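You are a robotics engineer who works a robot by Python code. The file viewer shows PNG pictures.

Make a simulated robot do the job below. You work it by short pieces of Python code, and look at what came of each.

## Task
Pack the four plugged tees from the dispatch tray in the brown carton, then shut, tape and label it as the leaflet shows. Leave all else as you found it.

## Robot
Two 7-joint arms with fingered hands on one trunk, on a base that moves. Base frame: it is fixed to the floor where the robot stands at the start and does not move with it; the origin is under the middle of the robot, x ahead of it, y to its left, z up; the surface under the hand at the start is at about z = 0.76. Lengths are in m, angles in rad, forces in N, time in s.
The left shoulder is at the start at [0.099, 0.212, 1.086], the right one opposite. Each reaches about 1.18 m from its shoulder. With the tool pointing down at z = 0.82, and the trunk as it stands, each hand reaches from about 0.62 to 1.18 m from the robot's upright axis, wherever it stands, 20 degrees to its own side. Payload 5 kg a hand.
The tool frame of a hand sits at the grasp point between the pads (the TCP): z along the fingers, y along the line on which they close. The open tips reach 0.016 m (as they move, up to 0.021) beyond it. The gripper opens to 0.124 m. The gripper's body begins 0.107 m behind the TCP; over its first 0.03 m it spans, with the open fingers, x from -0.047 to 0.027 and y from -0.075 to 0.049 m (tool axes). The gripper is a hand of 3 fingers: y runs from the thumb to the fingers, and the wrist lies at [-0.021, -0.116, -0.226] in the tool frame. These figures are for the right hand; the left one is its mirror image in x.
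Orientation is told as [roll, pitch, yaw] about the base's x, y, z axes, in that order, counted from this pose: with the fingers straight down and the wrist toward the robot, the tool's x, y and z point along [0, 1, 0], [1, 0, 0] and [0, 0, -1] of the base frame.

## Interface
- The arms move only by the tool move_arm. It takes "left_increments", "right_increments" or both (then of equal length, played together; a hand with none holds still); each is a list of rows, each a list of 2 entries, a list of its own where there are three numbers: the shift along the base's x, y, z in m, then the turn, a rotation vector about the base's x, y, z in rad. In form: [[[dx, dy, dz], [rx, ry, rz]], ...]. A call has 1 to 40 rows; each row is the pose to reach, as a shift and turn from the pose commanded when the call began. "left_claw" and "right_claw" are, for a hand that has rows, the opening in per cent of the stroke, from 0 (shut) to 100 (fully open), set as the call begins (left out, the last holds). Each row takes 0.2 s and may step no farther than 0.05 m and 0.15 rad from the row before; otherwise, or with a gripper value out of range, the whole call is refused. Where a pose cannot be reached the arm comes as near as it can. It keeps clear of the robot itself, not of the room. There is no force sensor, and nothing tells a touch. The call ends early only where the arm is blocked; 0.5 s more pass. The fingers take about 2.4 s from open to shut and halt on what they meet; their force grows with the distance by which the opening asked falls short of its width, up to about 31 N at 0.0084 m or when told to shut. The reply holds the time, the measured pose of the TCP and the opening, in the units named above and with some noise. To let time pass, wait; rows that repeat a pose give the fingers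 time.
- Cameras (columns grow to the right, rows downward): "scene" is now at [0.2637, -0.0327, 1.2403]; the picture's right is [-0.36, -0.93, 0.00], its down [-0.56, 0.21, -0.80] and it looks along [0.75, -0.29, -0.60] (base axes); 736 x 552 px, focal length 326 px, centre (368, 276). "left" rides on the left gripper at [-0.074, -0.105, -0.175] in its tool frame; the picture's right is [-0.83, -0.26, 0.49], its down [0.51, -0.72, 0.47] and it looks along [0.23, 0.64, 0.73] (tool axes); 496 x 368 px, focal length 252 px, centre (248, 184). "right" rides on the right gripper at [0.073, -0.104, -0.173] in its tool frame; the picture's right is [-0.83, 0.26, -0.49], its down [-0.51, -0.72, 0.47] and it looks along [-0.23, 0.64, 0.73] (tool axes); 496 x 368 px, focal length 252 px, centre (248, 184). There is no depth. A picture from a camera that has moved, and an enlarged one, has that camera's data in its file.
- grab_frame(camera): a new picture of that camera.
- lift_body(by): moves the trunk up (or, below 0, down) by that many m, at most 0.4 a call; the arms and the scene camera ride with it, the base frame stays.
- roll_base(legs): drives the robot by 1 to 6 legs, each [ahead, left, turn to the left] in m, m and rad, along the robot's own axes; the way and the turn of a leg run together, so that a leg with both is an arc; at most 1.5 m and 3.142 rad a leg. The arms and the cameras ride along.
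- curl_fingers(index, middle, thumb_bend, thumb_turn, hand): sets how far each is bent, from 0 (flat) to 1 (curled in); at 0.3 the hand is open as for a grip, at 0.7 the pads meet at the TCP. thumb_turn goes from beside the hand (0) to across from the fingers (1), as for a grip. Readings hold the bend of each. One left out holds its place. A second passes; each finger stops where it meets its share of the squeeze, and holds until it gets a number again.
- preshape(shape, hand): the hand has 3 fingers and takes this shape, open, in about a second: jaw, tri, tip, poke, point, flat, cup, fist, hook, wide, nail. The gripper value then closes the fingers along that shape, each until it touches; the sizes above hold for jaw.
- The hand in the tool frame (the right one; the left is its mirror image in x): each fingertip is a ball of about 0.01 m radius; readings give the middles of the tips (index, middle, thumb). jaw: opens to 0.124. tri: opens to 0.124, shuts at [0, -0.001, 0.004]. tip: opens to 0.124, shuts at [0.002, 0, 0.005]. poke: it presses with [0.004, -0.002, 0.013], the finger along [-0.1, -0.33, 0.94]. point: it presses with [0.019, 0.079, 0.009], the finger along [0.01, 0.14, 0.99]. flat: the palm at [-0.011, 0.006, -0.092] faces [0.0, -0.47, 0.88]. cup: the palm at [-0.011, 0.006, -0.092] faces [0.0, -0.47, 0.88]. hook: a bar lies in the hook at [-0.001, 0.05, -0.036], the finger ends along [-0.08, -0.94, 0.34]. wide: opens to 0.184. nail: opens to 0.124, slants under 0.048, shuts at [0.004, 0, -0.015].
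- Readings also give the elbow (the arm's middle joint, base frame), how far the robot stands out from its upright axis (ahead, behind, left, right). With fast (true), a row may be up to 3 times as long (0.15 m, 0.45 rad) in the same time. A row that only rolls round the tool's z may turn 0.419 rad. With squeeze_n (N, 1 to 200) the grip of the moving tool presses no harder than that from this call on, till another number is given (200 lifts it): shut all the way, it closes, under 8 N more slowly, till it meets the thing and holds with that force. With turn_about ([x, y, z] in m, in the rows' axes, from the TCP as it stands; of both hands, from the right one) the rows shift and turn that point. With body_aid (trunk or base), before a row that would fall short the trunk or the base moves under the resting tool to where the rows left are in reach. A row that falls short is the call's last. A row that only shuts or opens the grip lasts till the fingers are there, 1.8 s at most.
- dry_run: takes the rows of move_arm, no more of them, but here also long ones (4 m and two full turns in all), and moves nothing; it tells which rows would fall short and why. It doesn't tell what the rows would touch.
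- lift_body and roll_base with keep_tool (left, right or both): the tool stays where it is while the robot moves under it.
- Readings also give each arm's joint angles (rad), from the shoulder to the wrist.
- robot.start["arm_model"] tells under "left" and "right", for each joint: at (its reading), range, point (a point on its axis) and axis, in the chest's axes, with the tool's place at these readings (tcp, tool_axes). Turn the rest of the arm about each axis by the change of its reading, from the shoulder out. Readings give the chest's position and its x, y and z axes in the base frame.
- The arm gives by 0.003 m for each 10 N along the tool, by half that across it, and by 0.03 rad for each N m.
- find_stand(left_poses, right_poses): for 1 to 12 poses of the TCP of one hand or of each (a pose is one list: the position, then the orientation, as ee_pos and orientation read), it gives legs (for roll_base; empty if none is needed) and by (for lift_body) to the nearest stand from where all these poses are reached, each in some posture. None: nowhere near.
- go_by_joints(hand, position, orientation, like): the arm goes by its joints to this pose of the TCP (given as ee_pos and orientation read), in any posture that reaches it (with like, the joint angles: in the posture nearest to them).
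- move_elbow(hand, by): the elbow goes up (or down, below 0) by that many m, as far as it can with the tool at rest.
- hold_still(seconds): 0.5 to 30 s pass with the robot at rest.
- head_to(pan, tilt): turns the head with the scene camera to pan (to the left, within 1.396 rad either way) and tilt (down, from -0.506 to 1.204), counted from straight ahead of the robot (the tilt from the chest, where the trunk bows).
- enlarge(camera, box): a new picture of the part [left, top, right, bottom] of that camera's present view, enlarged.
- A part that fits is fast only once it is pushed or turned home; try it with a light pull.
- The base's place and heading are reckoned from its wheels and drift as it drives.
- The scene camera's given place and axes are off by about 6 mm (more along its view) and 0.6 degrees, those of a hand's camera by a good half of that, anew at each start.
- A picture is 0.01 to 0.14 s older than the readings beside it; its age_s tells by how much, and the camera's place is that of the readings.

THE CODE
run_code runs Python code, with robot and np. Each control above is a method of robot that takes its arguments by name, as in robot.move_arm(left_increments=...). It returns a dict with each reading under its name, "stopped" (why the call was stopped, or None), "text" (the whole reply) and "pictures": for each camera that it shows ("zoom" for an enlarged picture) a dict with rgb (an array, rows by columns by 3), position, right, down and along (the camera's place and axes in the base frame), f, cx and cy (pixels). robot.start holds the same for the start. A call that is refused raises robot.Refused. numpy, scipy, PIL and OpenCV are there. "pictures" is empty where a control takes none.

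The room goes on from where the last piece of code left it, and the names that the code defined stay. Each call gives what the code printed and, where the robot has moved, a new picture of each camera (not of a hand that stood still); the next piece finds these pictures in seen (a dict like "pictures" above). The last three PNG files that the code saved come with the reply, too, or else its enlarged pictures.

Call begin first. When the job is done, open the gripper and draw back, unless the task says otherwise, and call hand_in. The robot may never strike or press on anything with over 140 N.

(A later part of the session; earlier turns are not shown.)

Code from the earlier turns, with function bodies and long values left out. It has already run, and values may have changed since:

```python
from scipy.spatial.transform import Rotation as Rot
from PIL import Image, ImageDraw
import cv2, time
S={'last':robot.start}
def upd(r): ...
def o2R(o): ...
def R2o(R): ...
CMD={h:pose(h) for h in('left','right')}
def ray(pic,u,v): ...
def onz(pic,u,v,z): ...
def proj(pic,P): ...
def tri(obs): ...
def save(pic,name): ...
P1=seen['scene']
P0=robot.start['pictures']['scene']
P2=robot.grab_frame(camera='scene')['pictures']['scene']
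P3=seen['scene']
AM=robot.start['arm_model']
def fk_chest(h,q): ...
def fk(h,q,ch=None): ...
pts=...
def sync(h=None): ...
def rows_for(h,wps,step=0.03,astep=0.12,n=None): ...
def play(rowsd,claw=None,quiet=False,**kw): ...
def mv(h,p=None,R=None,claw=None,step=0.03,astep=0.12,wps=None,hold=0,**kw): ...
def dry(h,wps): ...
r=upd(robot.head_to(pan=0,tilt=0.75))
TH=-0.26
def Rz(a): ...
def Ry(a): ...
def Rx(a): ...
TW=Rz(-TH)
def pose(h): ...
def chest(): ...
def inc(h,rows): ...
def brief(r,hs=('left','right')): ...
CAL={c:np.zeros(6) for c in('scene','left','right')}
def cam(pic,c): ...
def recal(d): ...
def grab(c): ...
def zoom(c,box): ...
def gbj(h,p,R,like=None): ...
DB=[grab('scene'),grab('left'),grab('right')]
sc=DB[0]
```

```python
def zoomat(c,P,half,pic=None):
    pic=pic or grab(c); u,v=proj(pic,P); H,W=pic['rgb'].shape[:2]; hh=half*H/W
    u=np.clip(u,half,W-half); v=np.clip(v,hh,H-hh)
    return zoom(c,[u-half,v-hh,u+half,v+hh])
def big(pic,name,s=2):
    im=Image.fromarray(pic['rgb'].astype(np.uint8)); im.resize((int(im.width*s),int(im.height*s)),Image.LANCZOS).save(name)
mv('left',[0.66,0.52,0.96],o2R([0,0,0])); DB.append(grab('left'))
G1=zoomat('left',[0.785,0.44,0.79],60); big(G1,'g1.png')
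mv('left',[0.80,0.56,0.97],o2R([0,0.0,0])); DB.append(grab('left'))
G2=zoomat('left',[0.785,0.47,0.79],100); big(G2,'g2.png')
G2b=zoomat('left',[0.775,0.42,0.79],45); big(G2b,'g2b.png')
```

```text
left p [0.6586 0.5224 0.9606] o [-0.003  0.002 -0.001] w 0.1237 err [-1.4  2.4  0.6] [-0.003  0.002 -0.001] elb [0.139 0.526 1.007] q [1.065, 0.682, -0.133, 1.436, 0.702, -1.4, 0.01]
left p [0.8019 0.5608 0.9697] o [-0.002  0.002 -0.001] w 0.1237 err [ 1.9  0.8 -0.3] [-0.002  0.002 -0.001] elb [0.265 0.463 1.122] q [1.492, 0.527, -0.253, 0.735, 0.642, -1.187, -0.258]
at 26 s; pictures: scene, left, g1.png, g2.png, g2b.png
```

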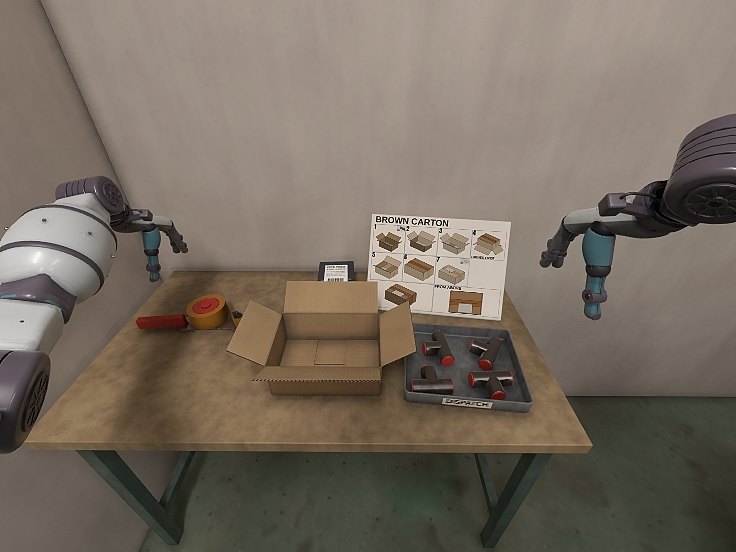

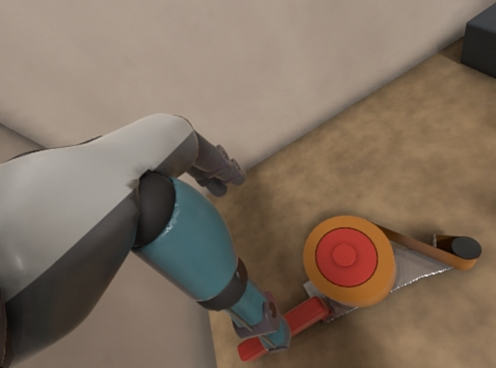

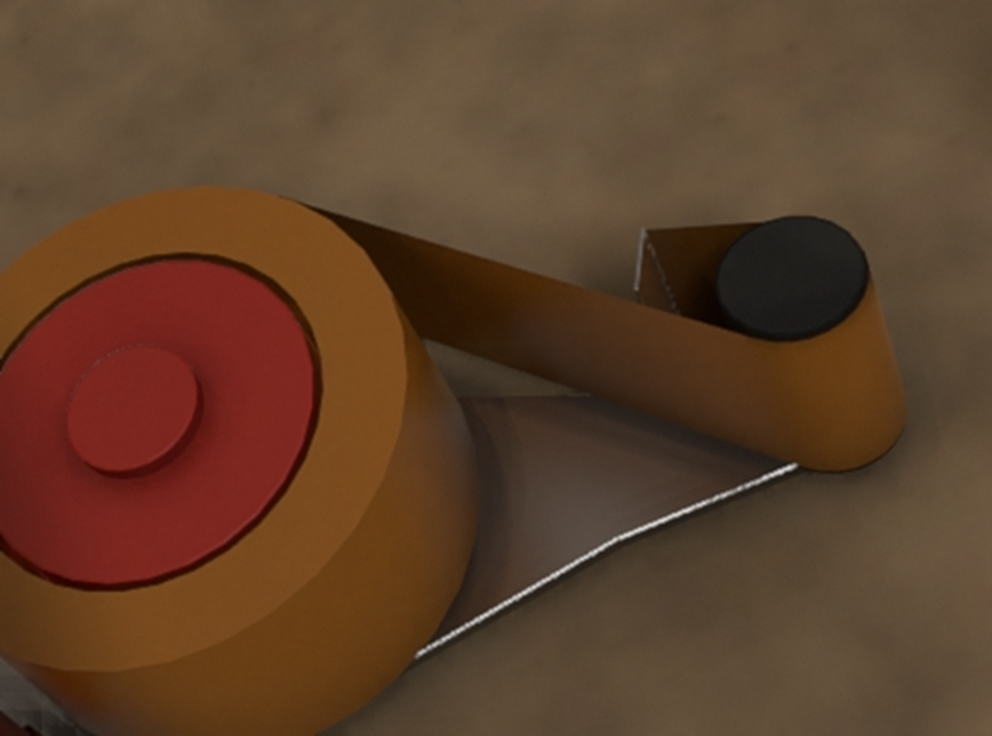

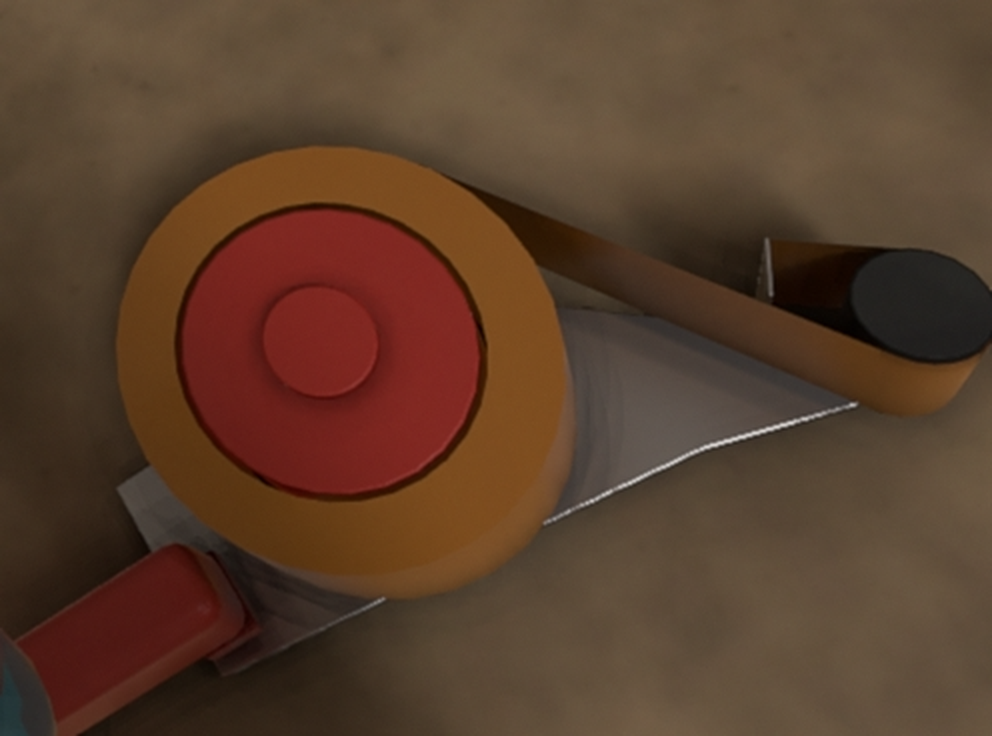

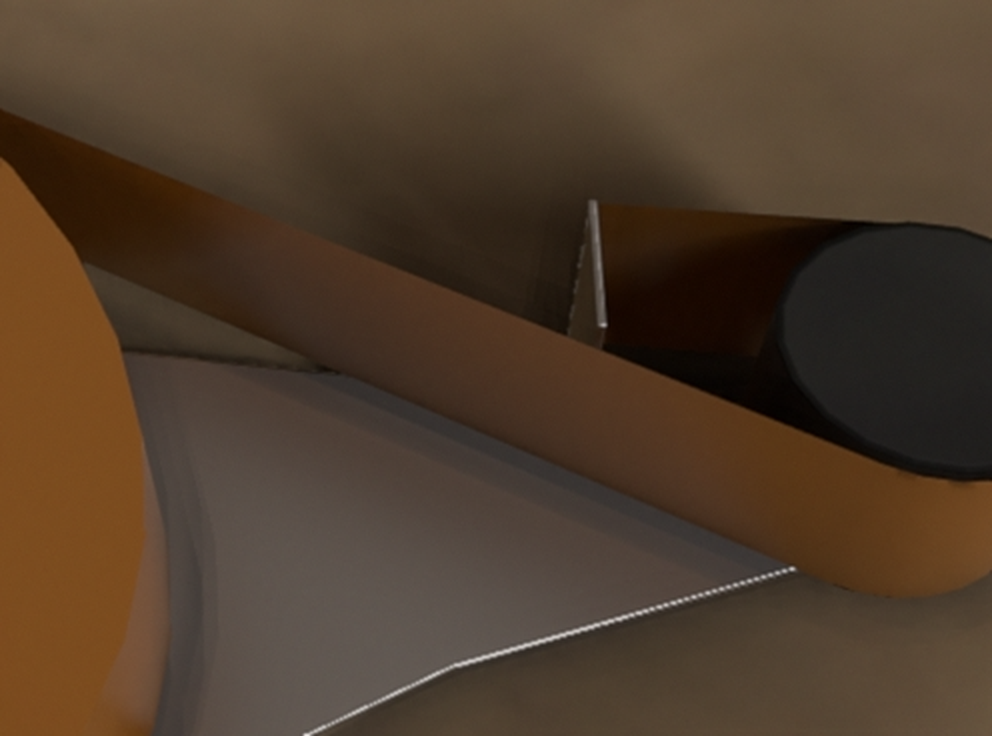

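```python
for p,o in [([0.70,0.42,1.08],[0,0,-0.6]),([0.66,0.22,1.14],[0,-0.3,-0.3]),([0.64,0.15,1.14],[0.35,-0.2,0.1]),([0.62,0.12,1.14],[-0.2,-0.1,0.4]),([0.60,0.40,1.12],[0,-0.1,0])]:
    r=mv('left',p,o2R(o)); upd(robot.hold_still(seconds=0.5)); DB.append(grab('left'))
DB.append(grab('scene'))
for p,o in [([0.60,-0.30,1.08],[0,0,0.6]),([0.60,-0.15,1.14],[0,-0.3,0.3]),([0.60,-0.05,1.14],[-0.35,-0.2,-0.1]),([0.58,-0.08,1.14],[0.2,-0.1,-0.4]),([0.60,-0.33,1.02],[0,0,0])]:
    r=mv('right',p,o2R(o)); upd(robot.hold_still(seconds=0.5)); DB.append(grab('right'))
print(len(DB))
ims=[cv2.resize(d['rgb'].astype(np.uint8),(496,368)) for d in DB]
while len(ims)%5: ims.append(ims[0]*0)
Image.fromarray(np.vstack([np.hstack(ims[i:i+5]) for i in range(0,len(ims),5)])).resize((1860,276*len(ims)//5)).save('db.png')
```

```text
left p [0.7036 0.4221 1.0793] o [-0.003 -0.001 -0.601] w 0.1237 err [ 3.6  2.1 -0.7] [-0.003  0.001 -0.001] elb [0.234 0.483 1.086] q [1.375, 0.572, -0.216, 1.251, 0.962, -1.606, -0.492]
left p [0.6605 0.2218 1.1405] o [-0.006 -0.303 -0.297] w 0.1237 err [0.5 1.8 0.5] [-0.006 -0.001  0.001] elb [0.215 0.418 1.   ] q [1.194, 0.424, -0.237, 1.826, 0.613, -1.504, 0.131]
left p [0.6386 0.152  1.1388] o [ 0.344 -0.203  0.102] w 0.1237 err [-1.4  2.  -1.2] [-0.006 -0.004  0.001] elb [0.279 0.343 1.042] q [1.363, 0.283, -0.623, 1.812, 0.003, -1.925, 0.443]
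left p [0.6194 0.1217 1.1405] o [-0.2   -0.098  0.401] w 0.1237 err [-0.6  1.7  0.5] [-0.001  0.002  0.001] elb [0.26  0.317 1.003] q [1.264, 0.215, -0.41, 1.89, 0.143, -1.941, 0.846]
left p [0.5981 0.4015 1.1195] o [-0.003 -0.097 -0.003] w 0.1237 err [-1.9  1.5 -0.5] [-0.003  0.003 -0.003] elb [0.167 0.506 1.014] q [1.124, 0.623, -0.098, 1.841, 0.635, -1.712, 0.232]
right p [ 0.6012 -0.2986  1.0789] o [-0.001  0.001  0.598] w 0.1237 err [ 1.2  1.4 -1.1] [-0.001  0.    -0.002] elb [ 0.142 -0.572  1.442] q [-0.51, 2.194, 0.689, 1.712, 1.965, -0.579, -0.089]
right p [ 0.6    -0.1494  1.1395] o [-0.002 -0.297  0.305] w 0.1237 err [-0.   0.6 -0.5] [-0.003  0.002  0.004] elb [ 0.166 -0.535  1.482] q [-0.489, 2.302, 0.773, 2.011, 0.862, -0.595, 1.342]
right p [ 0.5996 -0.0623  1.1384] o [-0.301 -0.202 -0.047] w 0.1237 err [ -0.4 -12.3  -1.6] [ 0.048 -0.006  0.063] elb [ 0.303 -0.427  1.346] q [-1.019, 2.559, 1.484, 1.908, 0.801, -1.63, 1.293]
right p [ 0.5798 -0.0931  1.1384] o [ 0.252 -0.13  -0.361] w 0.1237 err [ -0.2 -13.1  -1.6] [ 0.037 -0.047  0.045] elb [ 0.234 -0.515  1.375] q [-0.864, 2.34, 1.337, 2.044, 0.935, -1.302, 1.81]
right p [ 0.5985 -0.3433  1.0189] o [ 0.055 -0.024  0.046] w 0.1237 err [ -1.5 -13.3  -1.1] [ 0.056 -0.023  0.047] elb [ 0.115 -0.616  1.343] q [-0.838, 2.014, 1.052, 1.819, 1.189, -0.785, 0.867]
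21
at 53 s; pictures: scene, right, left, db.png
```

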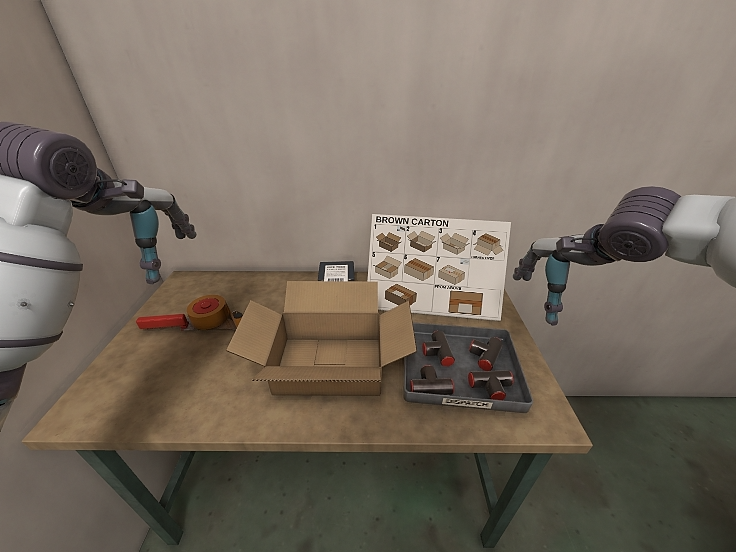

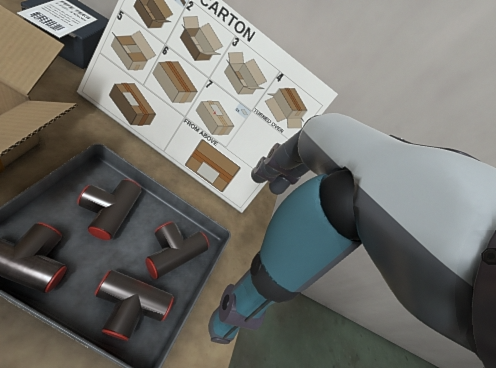

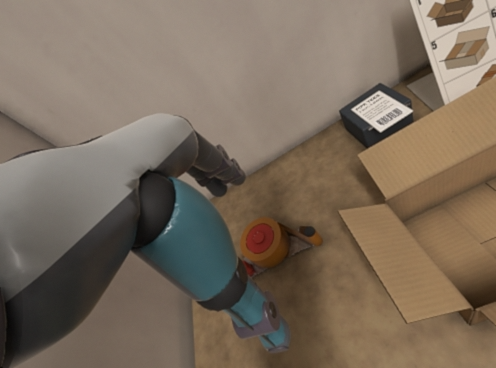

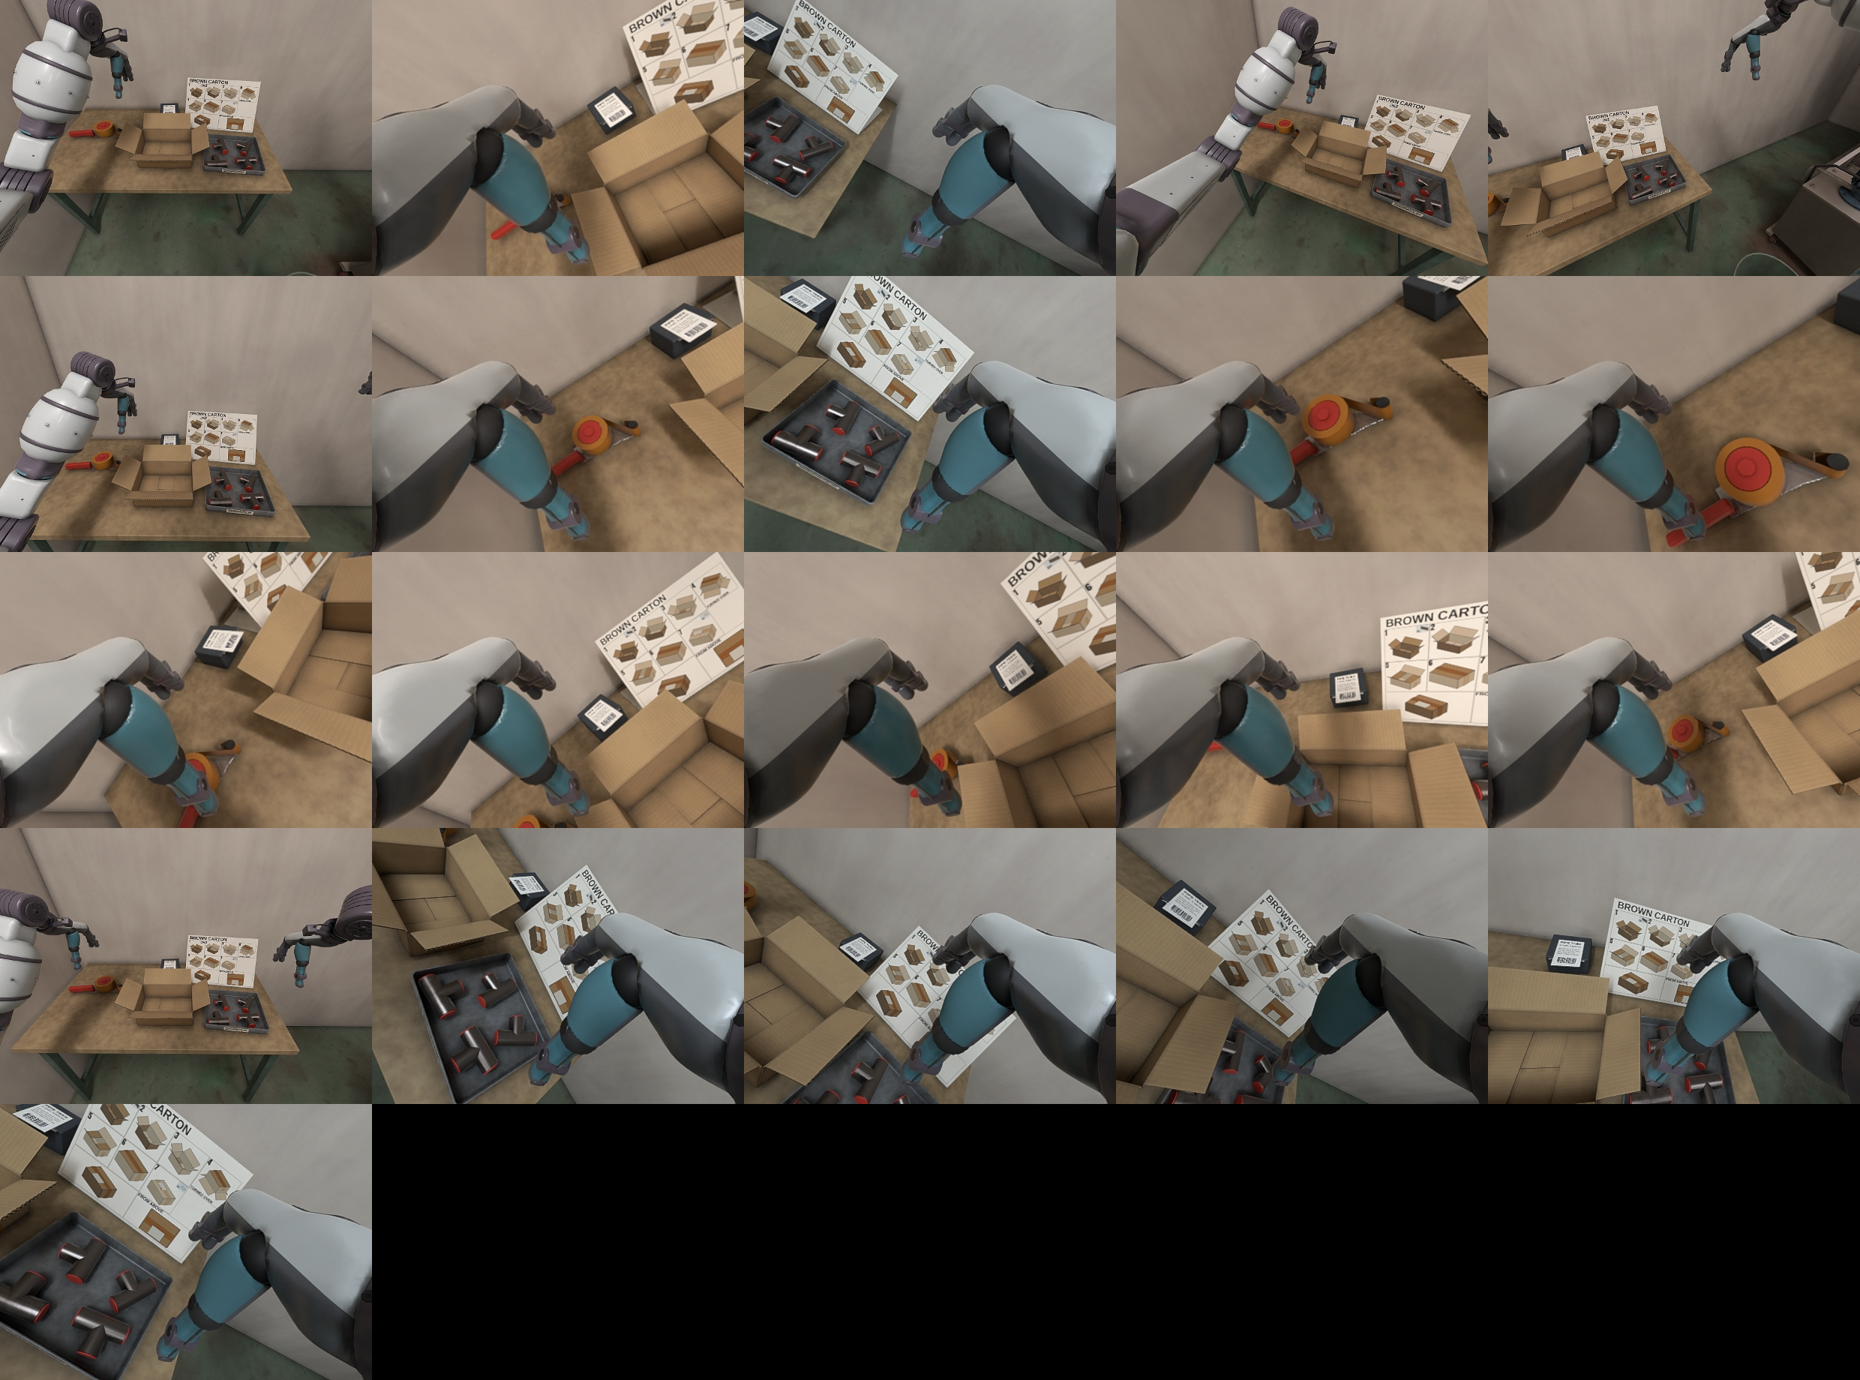

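```python
sync()
KNOWN=('time_s','left_','right_','trunk travel','robot x','stands out','chest ','head pan','left joints allow','right joints allow')
def extra(r): return [l for l in r['text'].split('\n') if l.strip() and not l.startswith(KNOWN)]
def play(rowsd,claw=None,quiet=False,**kw):
    n=max(len(v) for v in rowsd.values())
    rowsd={h:list(v)+[v[-1]]*(n-len(v)) for h,v in rowsd.items()}
    S['ok']=True
    for s in range(0,n,40):
        a=dict(kw)
        for h,v in rowsd.items():
            a[h+'_increments']=inc(h,v[s:s+40])
            if claw and claw.get(h) is not None: a[h+'_claw']=claw[h]
        r=upd(robot.move_arm(**a)); ex=extra(r)
        if ex: print('NOTE:',ex)
        if r.get('stopped') or any(('short' in l or 'reach' in l or 'block' in l) for l in ex):
            print('STOPPED:',r['stopped']); S['ok']=False
            for h in rowsd: sync(h)
            break
        for h,v in rowsd.items(): CMD[h]=v[s:s+40][-1]
    if not quiet: brief(r,list(rowsd))
    return r
from scipy.optimize import least_squares
from scipy.sparse import lil_matrix
def handmask(c):
    m=np.full((368,496),255,np.uint8)
    poly=np.array([[0,150],[100,135],[150,105],[200,110],[255,170],[250,205],[225,205],[260,280],[300,335],[295,362],[255,362],[205,315],[140,270],[70,368],[0,368]])
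    if c=='right': poly[:,0]=495-poly[:,0]
    cv2.fillPoly(m,[poly],0); return m
sift=cv2.SIFT_create(contrastThreshold=0.02)
FE=[]
for d in DB:
    g=cv2.cvtColor(d['rgb'].astype(np.uint8),cv2.COLOR_RGB2GRAY); g=cv2.resize(g,None,fx=2,fy=2,interpolation=cv2.INTER_CUBIC)
    m=None if d['cam']=='scene' else cv2.resize(handmask(d['cam']),None,fx=2,fy=2)
    k,de=sift.detectAndCompute(g,m); FE.append((np.array([x.pt for x in k])/2,de))   # continuous coords, pixel edge origin
bf=cv2.BFMatcher(); M=[]
for i in range(len(DB)):
    for j in range(i):
        if np.linalg.norm(DB[i]['position']-DB[j]['position'])<0.03: continue
        for a,b in bf.knnMatch(FE[i][1],FE[j][1],k=2):
            if a.distance<0.72*b.distance:
                x,y=FE[i][0][a.queryIdx],FE[j][0][a.trainIdx]
                X,e=tri([(DB[i],*x),(DB[j],*y)])
                if max(e)<6 and 0.3<X[0]<1.15 and -0.5<X[1]<0.75 and 0.72<X[2]<1.05: M.append((i,a.queryIdx,j,a.trainIdx))
print(len(M))
par={}
def find(x):
    while par.setdefault(x,x)!=x: x=par[x]
    return x
for i,a,j,b in M: par[find((i,a))]=find((j,b))
tr={}
for x in list(par): tr.setdefault(find(x),[]).append(x)
TR=[]
for t in tr.values():
    if len(t)>=3 and len({i for i,_ in t})==len(t):
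        X,e=tri([(DB[i],*FE[i][0][a]) for i,a in t])
        if max(e)<7: TR.append((t,X))
print(len(TR),sum(len(t) for t,_ in TR))
ob=np.array([(k,i,*FE[i][0][a]) for k,(t,_) in enumerate(TR) for i,a in t]); print(np.bincount(ob[:,1].astype(int)))
ci=np.array([['scene','left','right'].index(d['cam']) for d in DB]); Rr=np.array([d['R_raw'] for d in DB]); pr=np.array([d['p_raw'] for d in DB]); ff=np.array([[d['f'],d['cx'],d['cy']] for d in DB])
K=ob[:,0].astype(int);I=ob[:,1].astype(int); nD=len(DB)
def res(x):
    c=x[:18].reshape(3,6); pe=x[18:18+6*nD].reshape(nD,6); X=x[18+6*nD:].reshape(-1,3)
    k=c[ci]+pe; R=Rr@Rot.from_rotvec(k[:,:3]).as_matrix(); p=pr+np.einsum('nij,nj->ni',Rr,k[:,3:])
    q=np.einsum('nji,nj->ni',R[I],X[K]-p[I]); uv=q[:,:2]/q[:,2:]*ff[I,:1]+ff[I,1:]
    e=(uv-ob[:,2:]).ravel()/0.4; e=e/np.sqrt(np.sqrt(1+(e/2)**2))
    return np.r_[e,(c/np.array([.008]*3+[.005]*3)).ravel(),(pe/np.array([.001]*3+[.0004]*3)).ravel()]
x0=np.r_[np.zeros(18+6*nD),np.array([X for _,X in TR]).ravel()]
J=lil_matrix((len(ob)*2+18+6*nD,len(x0)),dtype=int)
for n in range(len(ob)):
    for cols in(range(6*ci[I[n]],6*ci[I[n]]+6),range(18+6*I[n],24+6*I[n]),range(18+6*nD+3*K[n],21+6*nD+3*K[n])):
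        for cc in cols: J[2*n,cc]=1;J[2*n+1,cc]=1
for n in range(18+6*nD): J[2*len(ob)+n,n]=1
sol=least_squares(res,x0,jac_sparsity=J,x_scale='jac',max_nfev=60,tr_options=dict(atol=1e-10,btol=1e-10))
print(sol.x[:18].reshape(3,6), np.median(abs(sol.fun[:2*len(ob)]))*0.4, np.median(abs(res(x0)[:2*len(ob)]))*0.4)
print(sol.x[18:18+6*nD].reshape(nD,6).std(0))
```

```text
15316
1057 5340
[322 246 351 356 326 308  59 446  19   7 106 385 168 248 103 330 265 227 357 332 379]
[[-0.0016  0.0021  0.0013  0.0058  0.002   0.0159]
 [-0.0001 -0.0007 -0.0018 -0.0017 -0.0022 -0.0022]
 [-0.0058  0.002   0.0025 -0.0006 -0.001  -0.0104]] 0.11781698634992047 0.6711656496323452
[0.0008 0.0007 0.0007 0.0003 0.0002 0.0003]
at 53 s; pictures: none, as the robot has not moved
```

```python
sol=least_squares(res,sol.x,jac_sparsity=J,x_scale='jac',max_nfev=60,ftol=1e-12,tr_options=dict(atol=1e-12,btol=1e-12,maxiter=5000))
print(sol.x[:18].reshape(3,6),sol.cost)
for n,c in enumerate(['scene','left','right']): CAL[c]=sol.x[6*n:6*n+6].copy()
for d in DB+[G1,G2,G2b]: recal(d)
XS=sol.x[18+6*nD:].reshape(-1,3)
print(np.histogram(XS[:,2],bins=np.arange(0.74,0.79,0.003)))
def tips(h):
    p,R=pose(h); return p+np.array(S['last'][h+'_fingertips'])@R.T
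def mark(pic,Ps=(),name='m.png',s=1,lines=(),rad=None):
    im=Image.fromarray(pic['rgb'].astype(np.uint8)); im=im.resize((int(im.width*s),int(im.height*s)),Image.LANCZOS); d=ImageDraw.Draw(im)
    for n,P in enumerate(Ps):
        u,v=proj(pic,P)*s; d.line([u-4,v,u+4,v],fill=(0,255,0)); d.line([u,v-4,u,v+4],fill=(0,255,0))
        if rad: 
            rr=rad*pic['f']*s/((np.array(P)-pic['position'])@pic['along']); d.ellipse([u-rr,v-rr,u+rr,v+rr],outline=(0,255,0))
    for L in lines:
        d.line([tuple(proj(pic,P)*s) for P in L],fill=(0,255,255))
    if name: im.save(name)
    return im
z=zoomat('scene',tips('right').mean(0),62); mark(z,tips('right'),'a.png',rad=0.01)
z=zoomat('scene',tips('left').mean(0),62); mark(z,tips('left'),'b.png',rad=0.01)
C1=zoomat('scene',[0.65,0.13,0.85],105); save(C1,'c.png')
```

```text
[[-0.0016  0.0021  0.0013  0.0058  0.002   0.0159]
 [-0.0001 -0.0007 -0.0018 -0.0017 -0.0022 -0.0022]
 [-0.0058  0.002   0.0025 -0.0006 -0.001  -0.0104]] 3479.2301637457463
(array([ 0,  3,  1,  2,  5,  3,  9,  4, 10, 14, 16, 10, 15, 12, 12, 10]), array([0.74 , 0.743, 0.746, 0.749, 0.752, 0.755, 0.758, 0.761, 0.764, 0.767, 0.77 , 0.773, 0.776, 0.779, 0.782, 0.785, 0.788]))
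at 53 s; pictures: a.png, b.png, c.png
```

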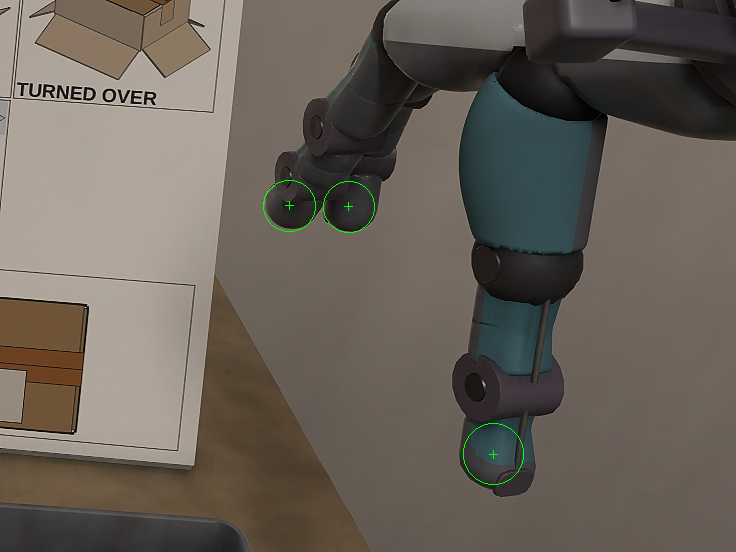

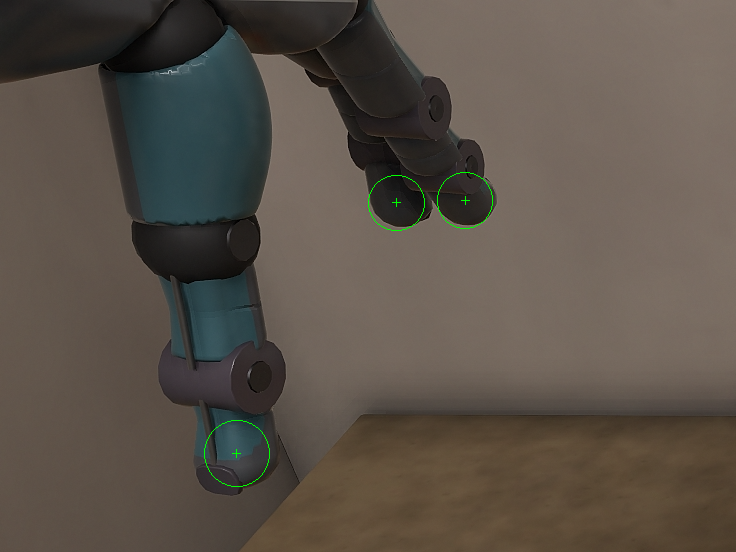

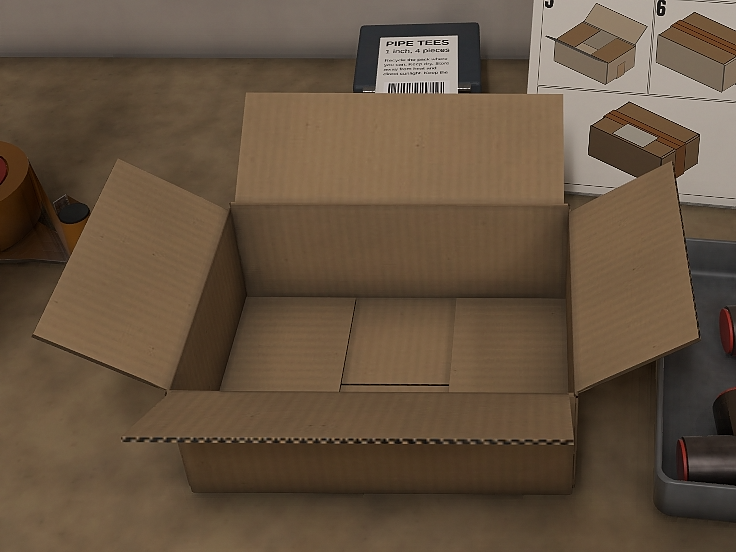

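```python
big(DB[10],'a.png',2.5); big(DB[16],'b.png',2.5)
T1=zoomat('scene',[0.62,-0.25,0.78],75); save(T1,'c.png')
```

```text
at 53 s; pictures: a.png, b.png, c.png
```

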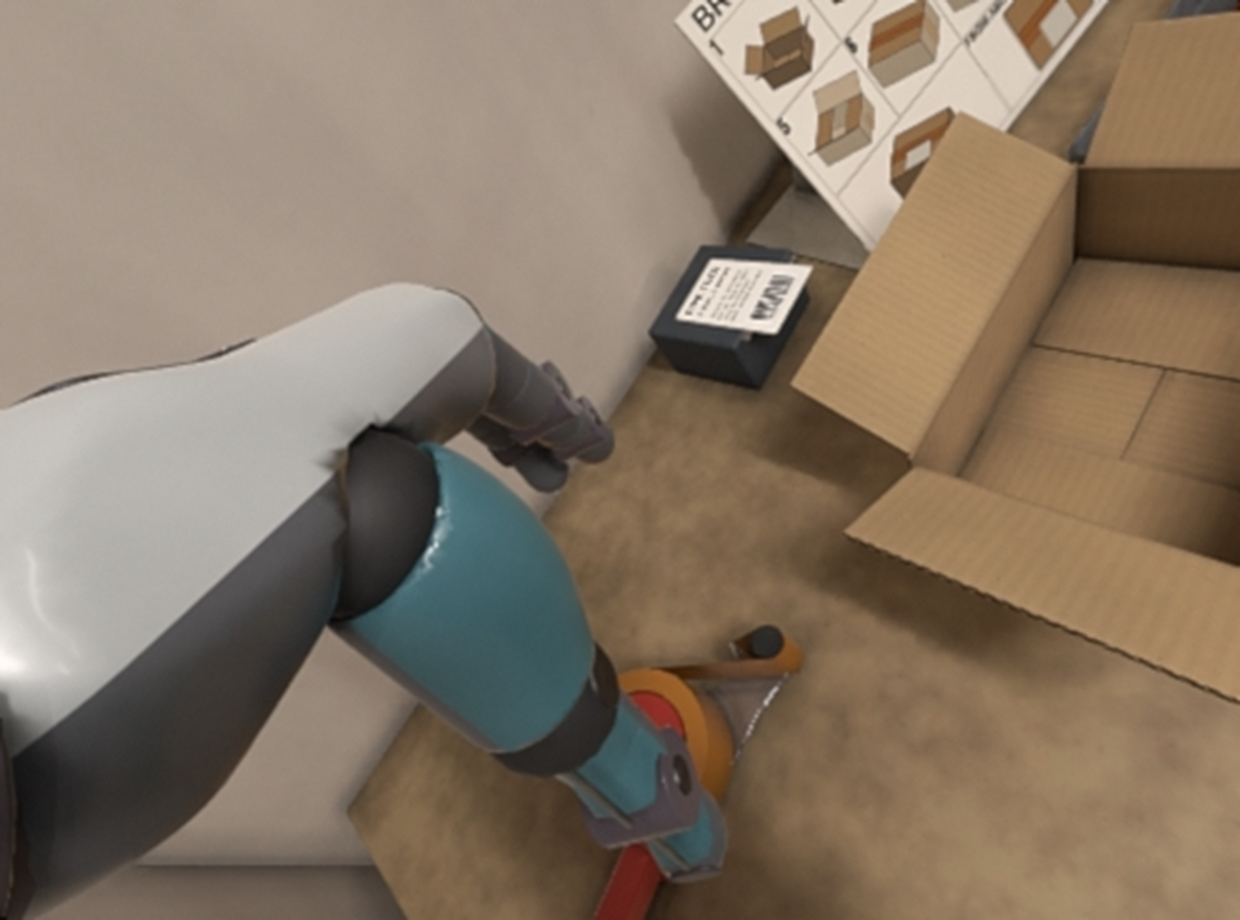

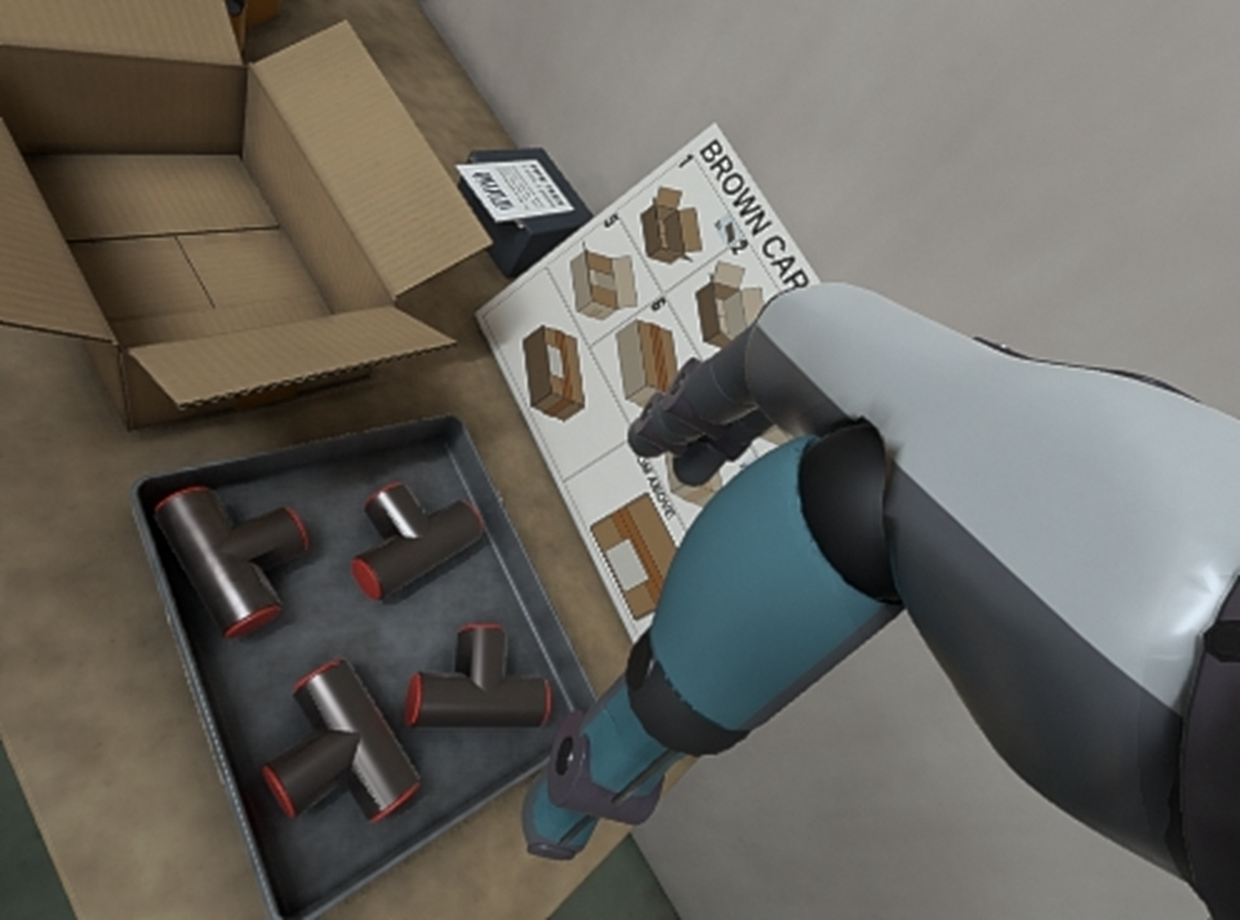

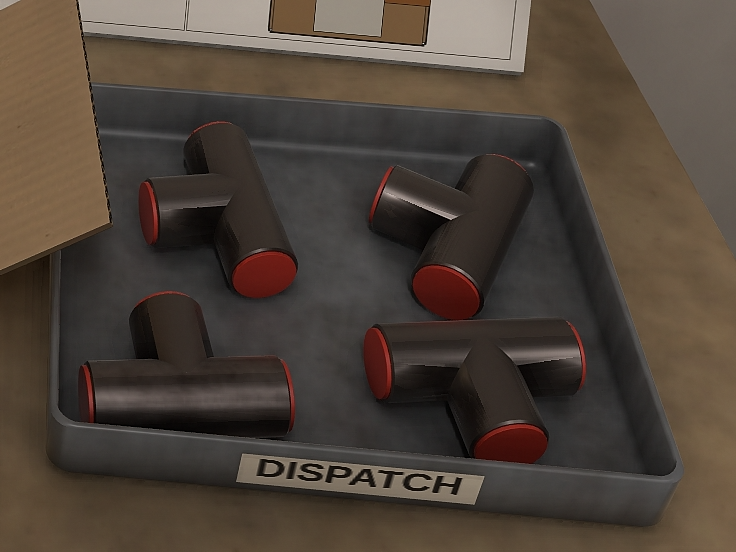

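```python
A=DB[10];B=DB[16]
def T(*o): return tri([(p,u/s,v/s) for p,s,u,v in o])
print('BL',T((C1,1,231,204),(A,2.5,911,459),(B,2.5,248,65)))
print('BR',T((C1,1,568,205),(A,2.5,1078,166),(B,2.5,395,301)))
print('FR',T((C1,1,574,395),(B,2.5,118,344)))
print('FRbot',T((C1,1,573,494),(B,2.5,130,430)))
print('fBL',T((C1,1,245,93),(A,2.5,792,384),(B,2.5,347,20)))
print('fBR',T((C1,1,562,95),(A,2.5,959,113),(B,2.5,491,243)))
print('fLb',T((C1,1,118,158),(A,2.5,846,531)))
print('fRb',T((C1,1,672,162),(A,2.5,1134,24),(B,2.5,456,342)))
print('fRf',T((C1,1,699,339),(B,2.5,178,405)))
print('inBL',T((C1,1,246,297),(B,2.5,241,155)))
print('inBR',T((C1,1,566,298),(A,2.5,1076,258)))
print('FLbot',onz(C1,192,492,0.76),'FL',onz(C1,168,391,0.873))
print('teeA',T((T1,1,264,274),(B,2.5,367,579)),T((T1,1,149,212),(B,2.5,383,494)))
print('teeB',T((T1,1,447,291),(B,2.5,414,699)),T((T1,1,382,196),(B,2.5,480,628)))
print('teeC',T((T1,1,510,445),(B,2.5,279,790)),T((T1,1,377,362),(B,2.5,317,676)))
print('teeD',T((T1,1,86,396),(B,2.5,181,499)),T((T1,1,286,396),(B,2.5,252,622)))
print('tray',T((T1,1,50,415),(B,2.5,134,486)))
def ortho(pic,z,ur,vr,res=0.0005,grid=0.02):
    us=np.arange(ur[1],ur[0],-res); vs=np.arange(vr[1],vr[0],-res)
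    U,V=np.meshgrid(us,vs,indexing='ij'); q=np.stack([U,V,np.full_like(U,z)],-1)-pic['position']
    zz=q@pic['along']; mx=pic['cx']+pic['f']*(q@pic['right'])/zz-0.5; my=pic['cy']+pic['f']*(q@pic['down'])/zz-0.5
    im=Image.fromarray(cv2.remap(pic['rgb'].astype(np.uint8),mx.astype('f4'),my.astype('f4'),cv2.INTER_CUBIC)); d=ImageDraw.Draw(im,'RGBA')
    if grid:
        for u in np.arange(np.ceil(ur[0]/grid)*grid,ur[1],grid):
            y=(ur[1]-u)/res; d.line([0,y,im.width,y],fill=(0,255,255,60)); d.text((2,y-11),'%.2f'%u,fill=(255,255,0))
        for v in np.arange(np.ceil(vr[0]/grid)*grid,vr[1],grid):
            x=(vr[1]-v)/res; d.line([x,0,x,im.height],fill=(0,255,255,60)); d.text((x+2,2),'%.2f'%v,fill=(255,255,0))
    return im
ortho(B,0.782,(0.48,0.78),(-0.42,-0.06),0.0004).save('a.png')
ortho(DB[20],0.782,(0.48,0.78),(-0.42,-0.06),0.0004).save('b.png')
```

```text
BL (array([0.7147, 0.2444, 0.8623]), [1.4, 0.3, 0.4])
BR (array([ 0.7151, -0.0155,  0.8618]), [2.2, 1.6, 0.7])
FR (array([ 0.5333, -0.0156,  0.8626]), [1.1, 0.4])
FRbot (array([ 0.5323, -0.017 ,  0.7613]), [1.1, 0.4])
fBL (array([0.7901, 0.2414, 0.9149]), [0.8, 0.8, 0.6])
fBR (array([ 0.7907, -0.0116,  0.9127]), [1.3, 0.9, 0.3])
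fLb (array([0.7093, 0.3205, 0.9123]), [1.1, 0.5])
fRb (array([ 0.7105, -0.0923,  0.91  ]), [0.6, 1.0, 0.8])
fRf (array([ 0.5378, -0.0924,  0.9094]), [0.2, 0.1])
inBL (array([0.714 , 0.2464, 0.7647]), [0.6, 0.2])
inBR (array([ 0.7117, -0.0156,  0.7659]), [1.1, 0.4])
FLbot [0.5323 0.2459 0.76  ] FL [0.5254 0.2405 0.873 ]
teeA (array([ 0.6207, -0.1945,  0.7812]), [0.3, 0.1]) (array([ 0.6612, -0.1382,  0.7851]), [0.9, 0.2])
teeB (array([ 0.609 , -0.2879,  0.7823]), [0.5, 0.1]) (array([ 0.6754, -0.2695,  0.7841]), [1.9, 0.5])
teeC (array([ 0.5157, -0.2909,  0.7831]), [0.9, 0.3]) (array([ 0.5625, -0.2401,  0.7831]), [2.3, 0.7])
teeD (array([ 0.5379, -0.0912,  0.7883]), [0.9, 0.3]) (array([ 0.5423, -0.1892,  0.7843]), [0.7, 0.2])
tray (array([ 0.5188, -0.0736,  0.7959]), [7.2, 2.1])
at 53 s; pictures: a.png, b.png
```

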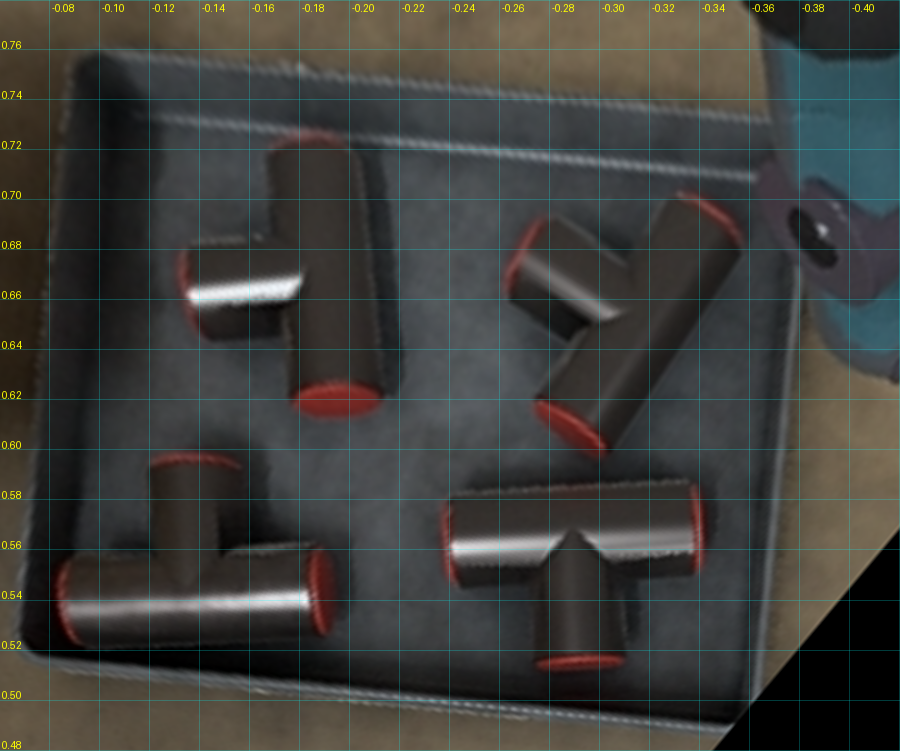

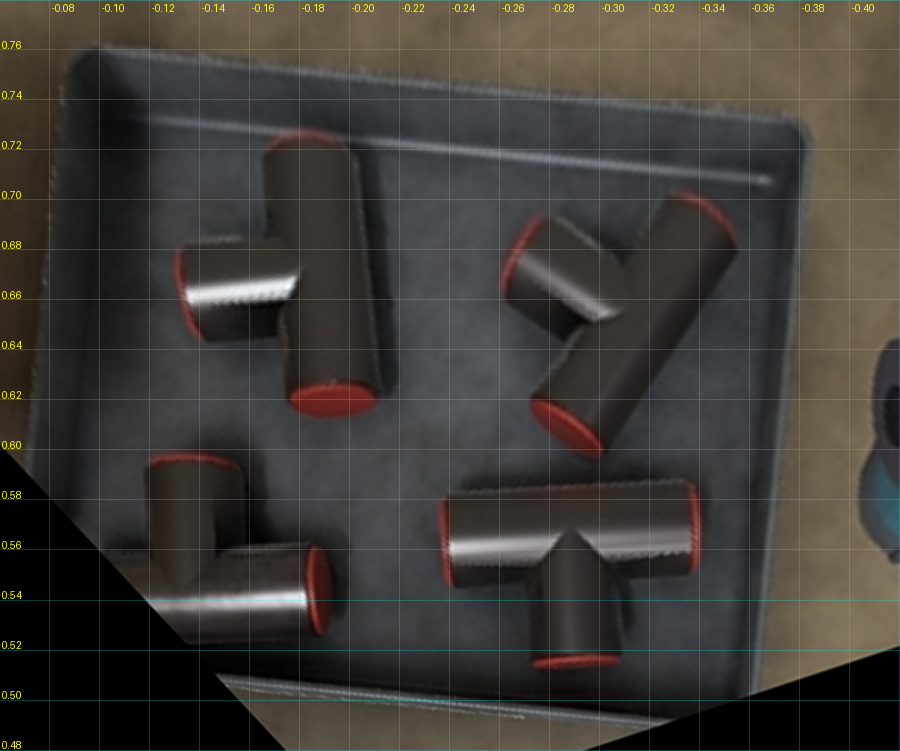

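```python
def Y(a): return o2R([0,0,np.radians(a)])
def gB(c,yaw,z=0.789,xo=0.0035):
    R=Y(yaw); return np.array([c[0],c[1],z])+0.0155*R[:,1]+xo*R[:,0],R
pA,RA=gB((0.670,-0.188),96.6); print(pA)
print(dry('right',[(pA+[0,-0.03,0.2],RA),(pA,RA),(pA+[0,0,0.2],RA),([0.66,0.175,0.99],Y(90)),([0.66,0.175,0.79],Y(90))]))
mv('right',pA+[0,-0.03,0.17],RA,claw=72)
print(S['last']['right_fingertips'])
```

```text
[ 0.6647 -0.173   0.789 ]
right hand would fall short: row 8, 9, 10, 11, 13, 14, 15, 16, 17, 18, 19, 20 (row 8: joint 1, 2 at its end (1 is at the shoulder); short by 0.032 m and 0.0 rad; another posture of the arm reaches the last pose; with body_aid the robot looks for a place from which the rows are in reach)
right fingertips at the last pose, as now bent (base frame): [[0.695, 0.071, 0.786], [0.719, 0.065, 0.785], [0.667, -0.07, 0.789]]
right p [ 0.6655 -0.2029  0.9595] o [ 0.001 -0.003  1.686] w 0.0868 err [0.8 0.1 0.5] [0.003 0.001 0.   ] elb [ 0.292 -0.448  1.282] q [-1.14, 2.501, 1.262, 1.065, 2.403, -1.203, -1.484]
[[0.0081, 0.0542, 0.0041], [-0.0151, 0.0541, 0.0049], [-0.0002, -0.0556, 0.0027]]
at 57 s; pictures: scene, right
```

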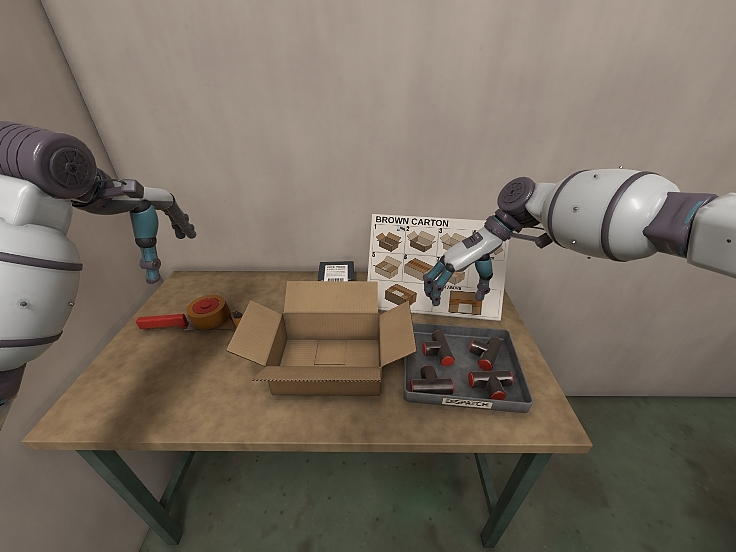

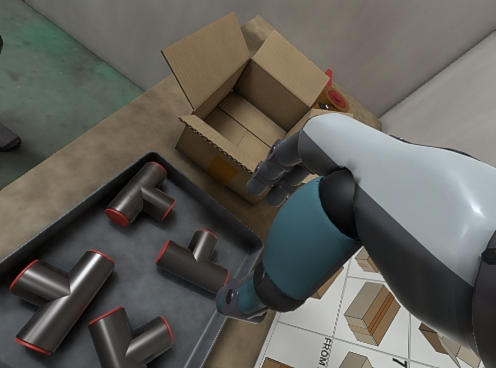

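```python
def lims(h): return np.array(AM[h]['range']).T
def ik(h,p,R,q0,ch=None,w=0.02,qref=None):
    lo,hi=lims(h); ch=ch or chest(); mid=(lo+hi)/2; half=(hi-lo)/2
    q=np.clip(np.array(q0,float),lo+1e-3,hi-1e-3)
    for it in range(120):
        P,Q,pts,axs=fk(h,q,ch); e=np.r_[p-P,0.3*Rot.from_matrix(R@Q.T).as_rotvec()]
        Jm=np.vstack([np.cross(axs,P-pts).T,0.3*axs.T]); Jp=Jm.T@np.linalg.inv(Jm@Jm.T+1e-4*np.eye(6))
        x=(q-mid)/half; g=-w*8*x**5/half if qref is None else w*5*(qref-q)
        if it>100: g=g*0
        dq=Jp@e+(np.eye(7)-Jp@Jm)@g; m=abs(dq).max()
        q=np.clip(q+dq*min(1,0.3/max(m,1e-9)),lo,hi)
        if it>3 and m<2e-3: break
    P,Q,pts,axs=fk(h,q,ch)
    return q,np.linalg.norm(P-p)+0.3*np.linalg.norm(Rot.from_matrix(R@Q.T).as_rotvec()),min((q-lo).min(),(hi-q).min()),pts
def iks(h,p,R,ch=None,n=14,show=True):
    lo,hi=lims(h); rs=np.random.RandomState(0); out=[]
    for i in range(n):
        q,e,m,pts=ik(h,np.array(p),R,lo+(hi-lo)*(0.15+0.7*rs.rand(7)),ch)
        if e<0.002 and all(abs(q-o[0]).max()>0.4 for o in out): out.append((q,m,pts))
    out.sort(key=lambda o:-o[1])
    if show:
        print('pose',np.round(p,3),np.round(R2o(R),2))
        for q,m,pts in out[:4]: print('   q',np.round(q,2),'margin %.2f'%m,'elb',np.round(pts[3],2),'wr',np.round(pts[5],2))
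    return out
for p,R in[(pA,RA),([0.66,0.175,0.99],Y(90)),([0.66,0.175,0.79],Y(90)),([0.56,-0.26,0.79],Y(0))]: iks('right',p,R)
```

```text
pose [ 0.665 -0.173  0.789] [0.   0.   1.69]
   q [ 1.68  0.54 -1.63  0.89 -0.95  1.16  1.58] margin 0.85 elb [ 0.3  -0.41  1.16] wr [ 0.7  -0.29  1.01]
   q [ 1.51  0.51 -1.21  0.89  1.84 -1.3  -1.49] margin 0.71 elb [ 0.28 -0.4   1.1 ] wr [ 0.7  -0.29  1.01]
   q [ 1.38  0.45 -0.88  0.89 -1.58  1.43  1.67] margin 0.57 elb [ 0.27 -0.38  1.06] wr [ 0.7  -0.29  1.01]
   q [ 1.27  0.32 -0.46  0.89  1.19 -1.62 -1.51] margin 0.39 elb [ 0.26 -0.33  1.01] wr [ 0.7  -0.29  1.01]
pose [0.66  0.175 0.99 ] [0.   0.   1.57]
   q [ 1.75  0.17 -1.29  1.02 -1.42  1.19  2.32] margin 0.57 elb [ 0.35 -0.24  1.19] wr [0.68 0.06 1.22]
   q [ 1.65  0.13 -1.08  1.02  1.52 -1.31 -0.82] margin 0.53 elb [ 0.35 -0.22  1.15] wr [0.68 0.06 1.22]
pose [0.66  0.175 0.79 ] [0.   0.   1.57]
   q [ 1.67  0.08 -1.64  0.78 -1.12  0.92  2.03] margin 0.49 elb [ 0.34 -0.2   1.14] wr [0.68 0.06 1.02]
   q [ 1.44  0.03 -1.01  0.78  1.39 -1.18 -1.07] margin 0.43 elb [ 0.31 -0.18  1.06] wr [0.68 0.06 1.02]
   q [ 1.44  0.02 -0.99  0.78 -1.77  1.18  2.07] margin 0.42 elb [ 0.31 -0.17  1.06] wr [0.68 0.06 1.02]
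pose [ 0.56 -0.26  0.79] [0. 0. 0.]
   q [ 1.45  1.   -1.47  1.81  0.61 -0.94  1.12] margin 0.70 elb [ 0.14 -0.58  1.14] wr [ 0.44 -0.28  1.02]
   q [ 0.85  0.77 -0.61  1.81  0.49 -1.19  0.66] margin 0.70 elb [ 0.07 -0.51  0.97] wr [ 0.44 -0.28  1.02]
   q [ 0.66  0.37 -0.13  1.81  0.29 -1.37  0.22] margin 0.64 elb [ 0.04 -0.36  0.86] wr [ 0.44 -0.28  1.02]
   q [ 1.6   1.   -1.67  1.81 -2.52  0.89 -1.93] margin 0.34 elb [ 0.16 -0.58  1.18] wr [ 0.44 -0.28  1.02]
at 57 s; pictures: none, as the robot has not moved
```

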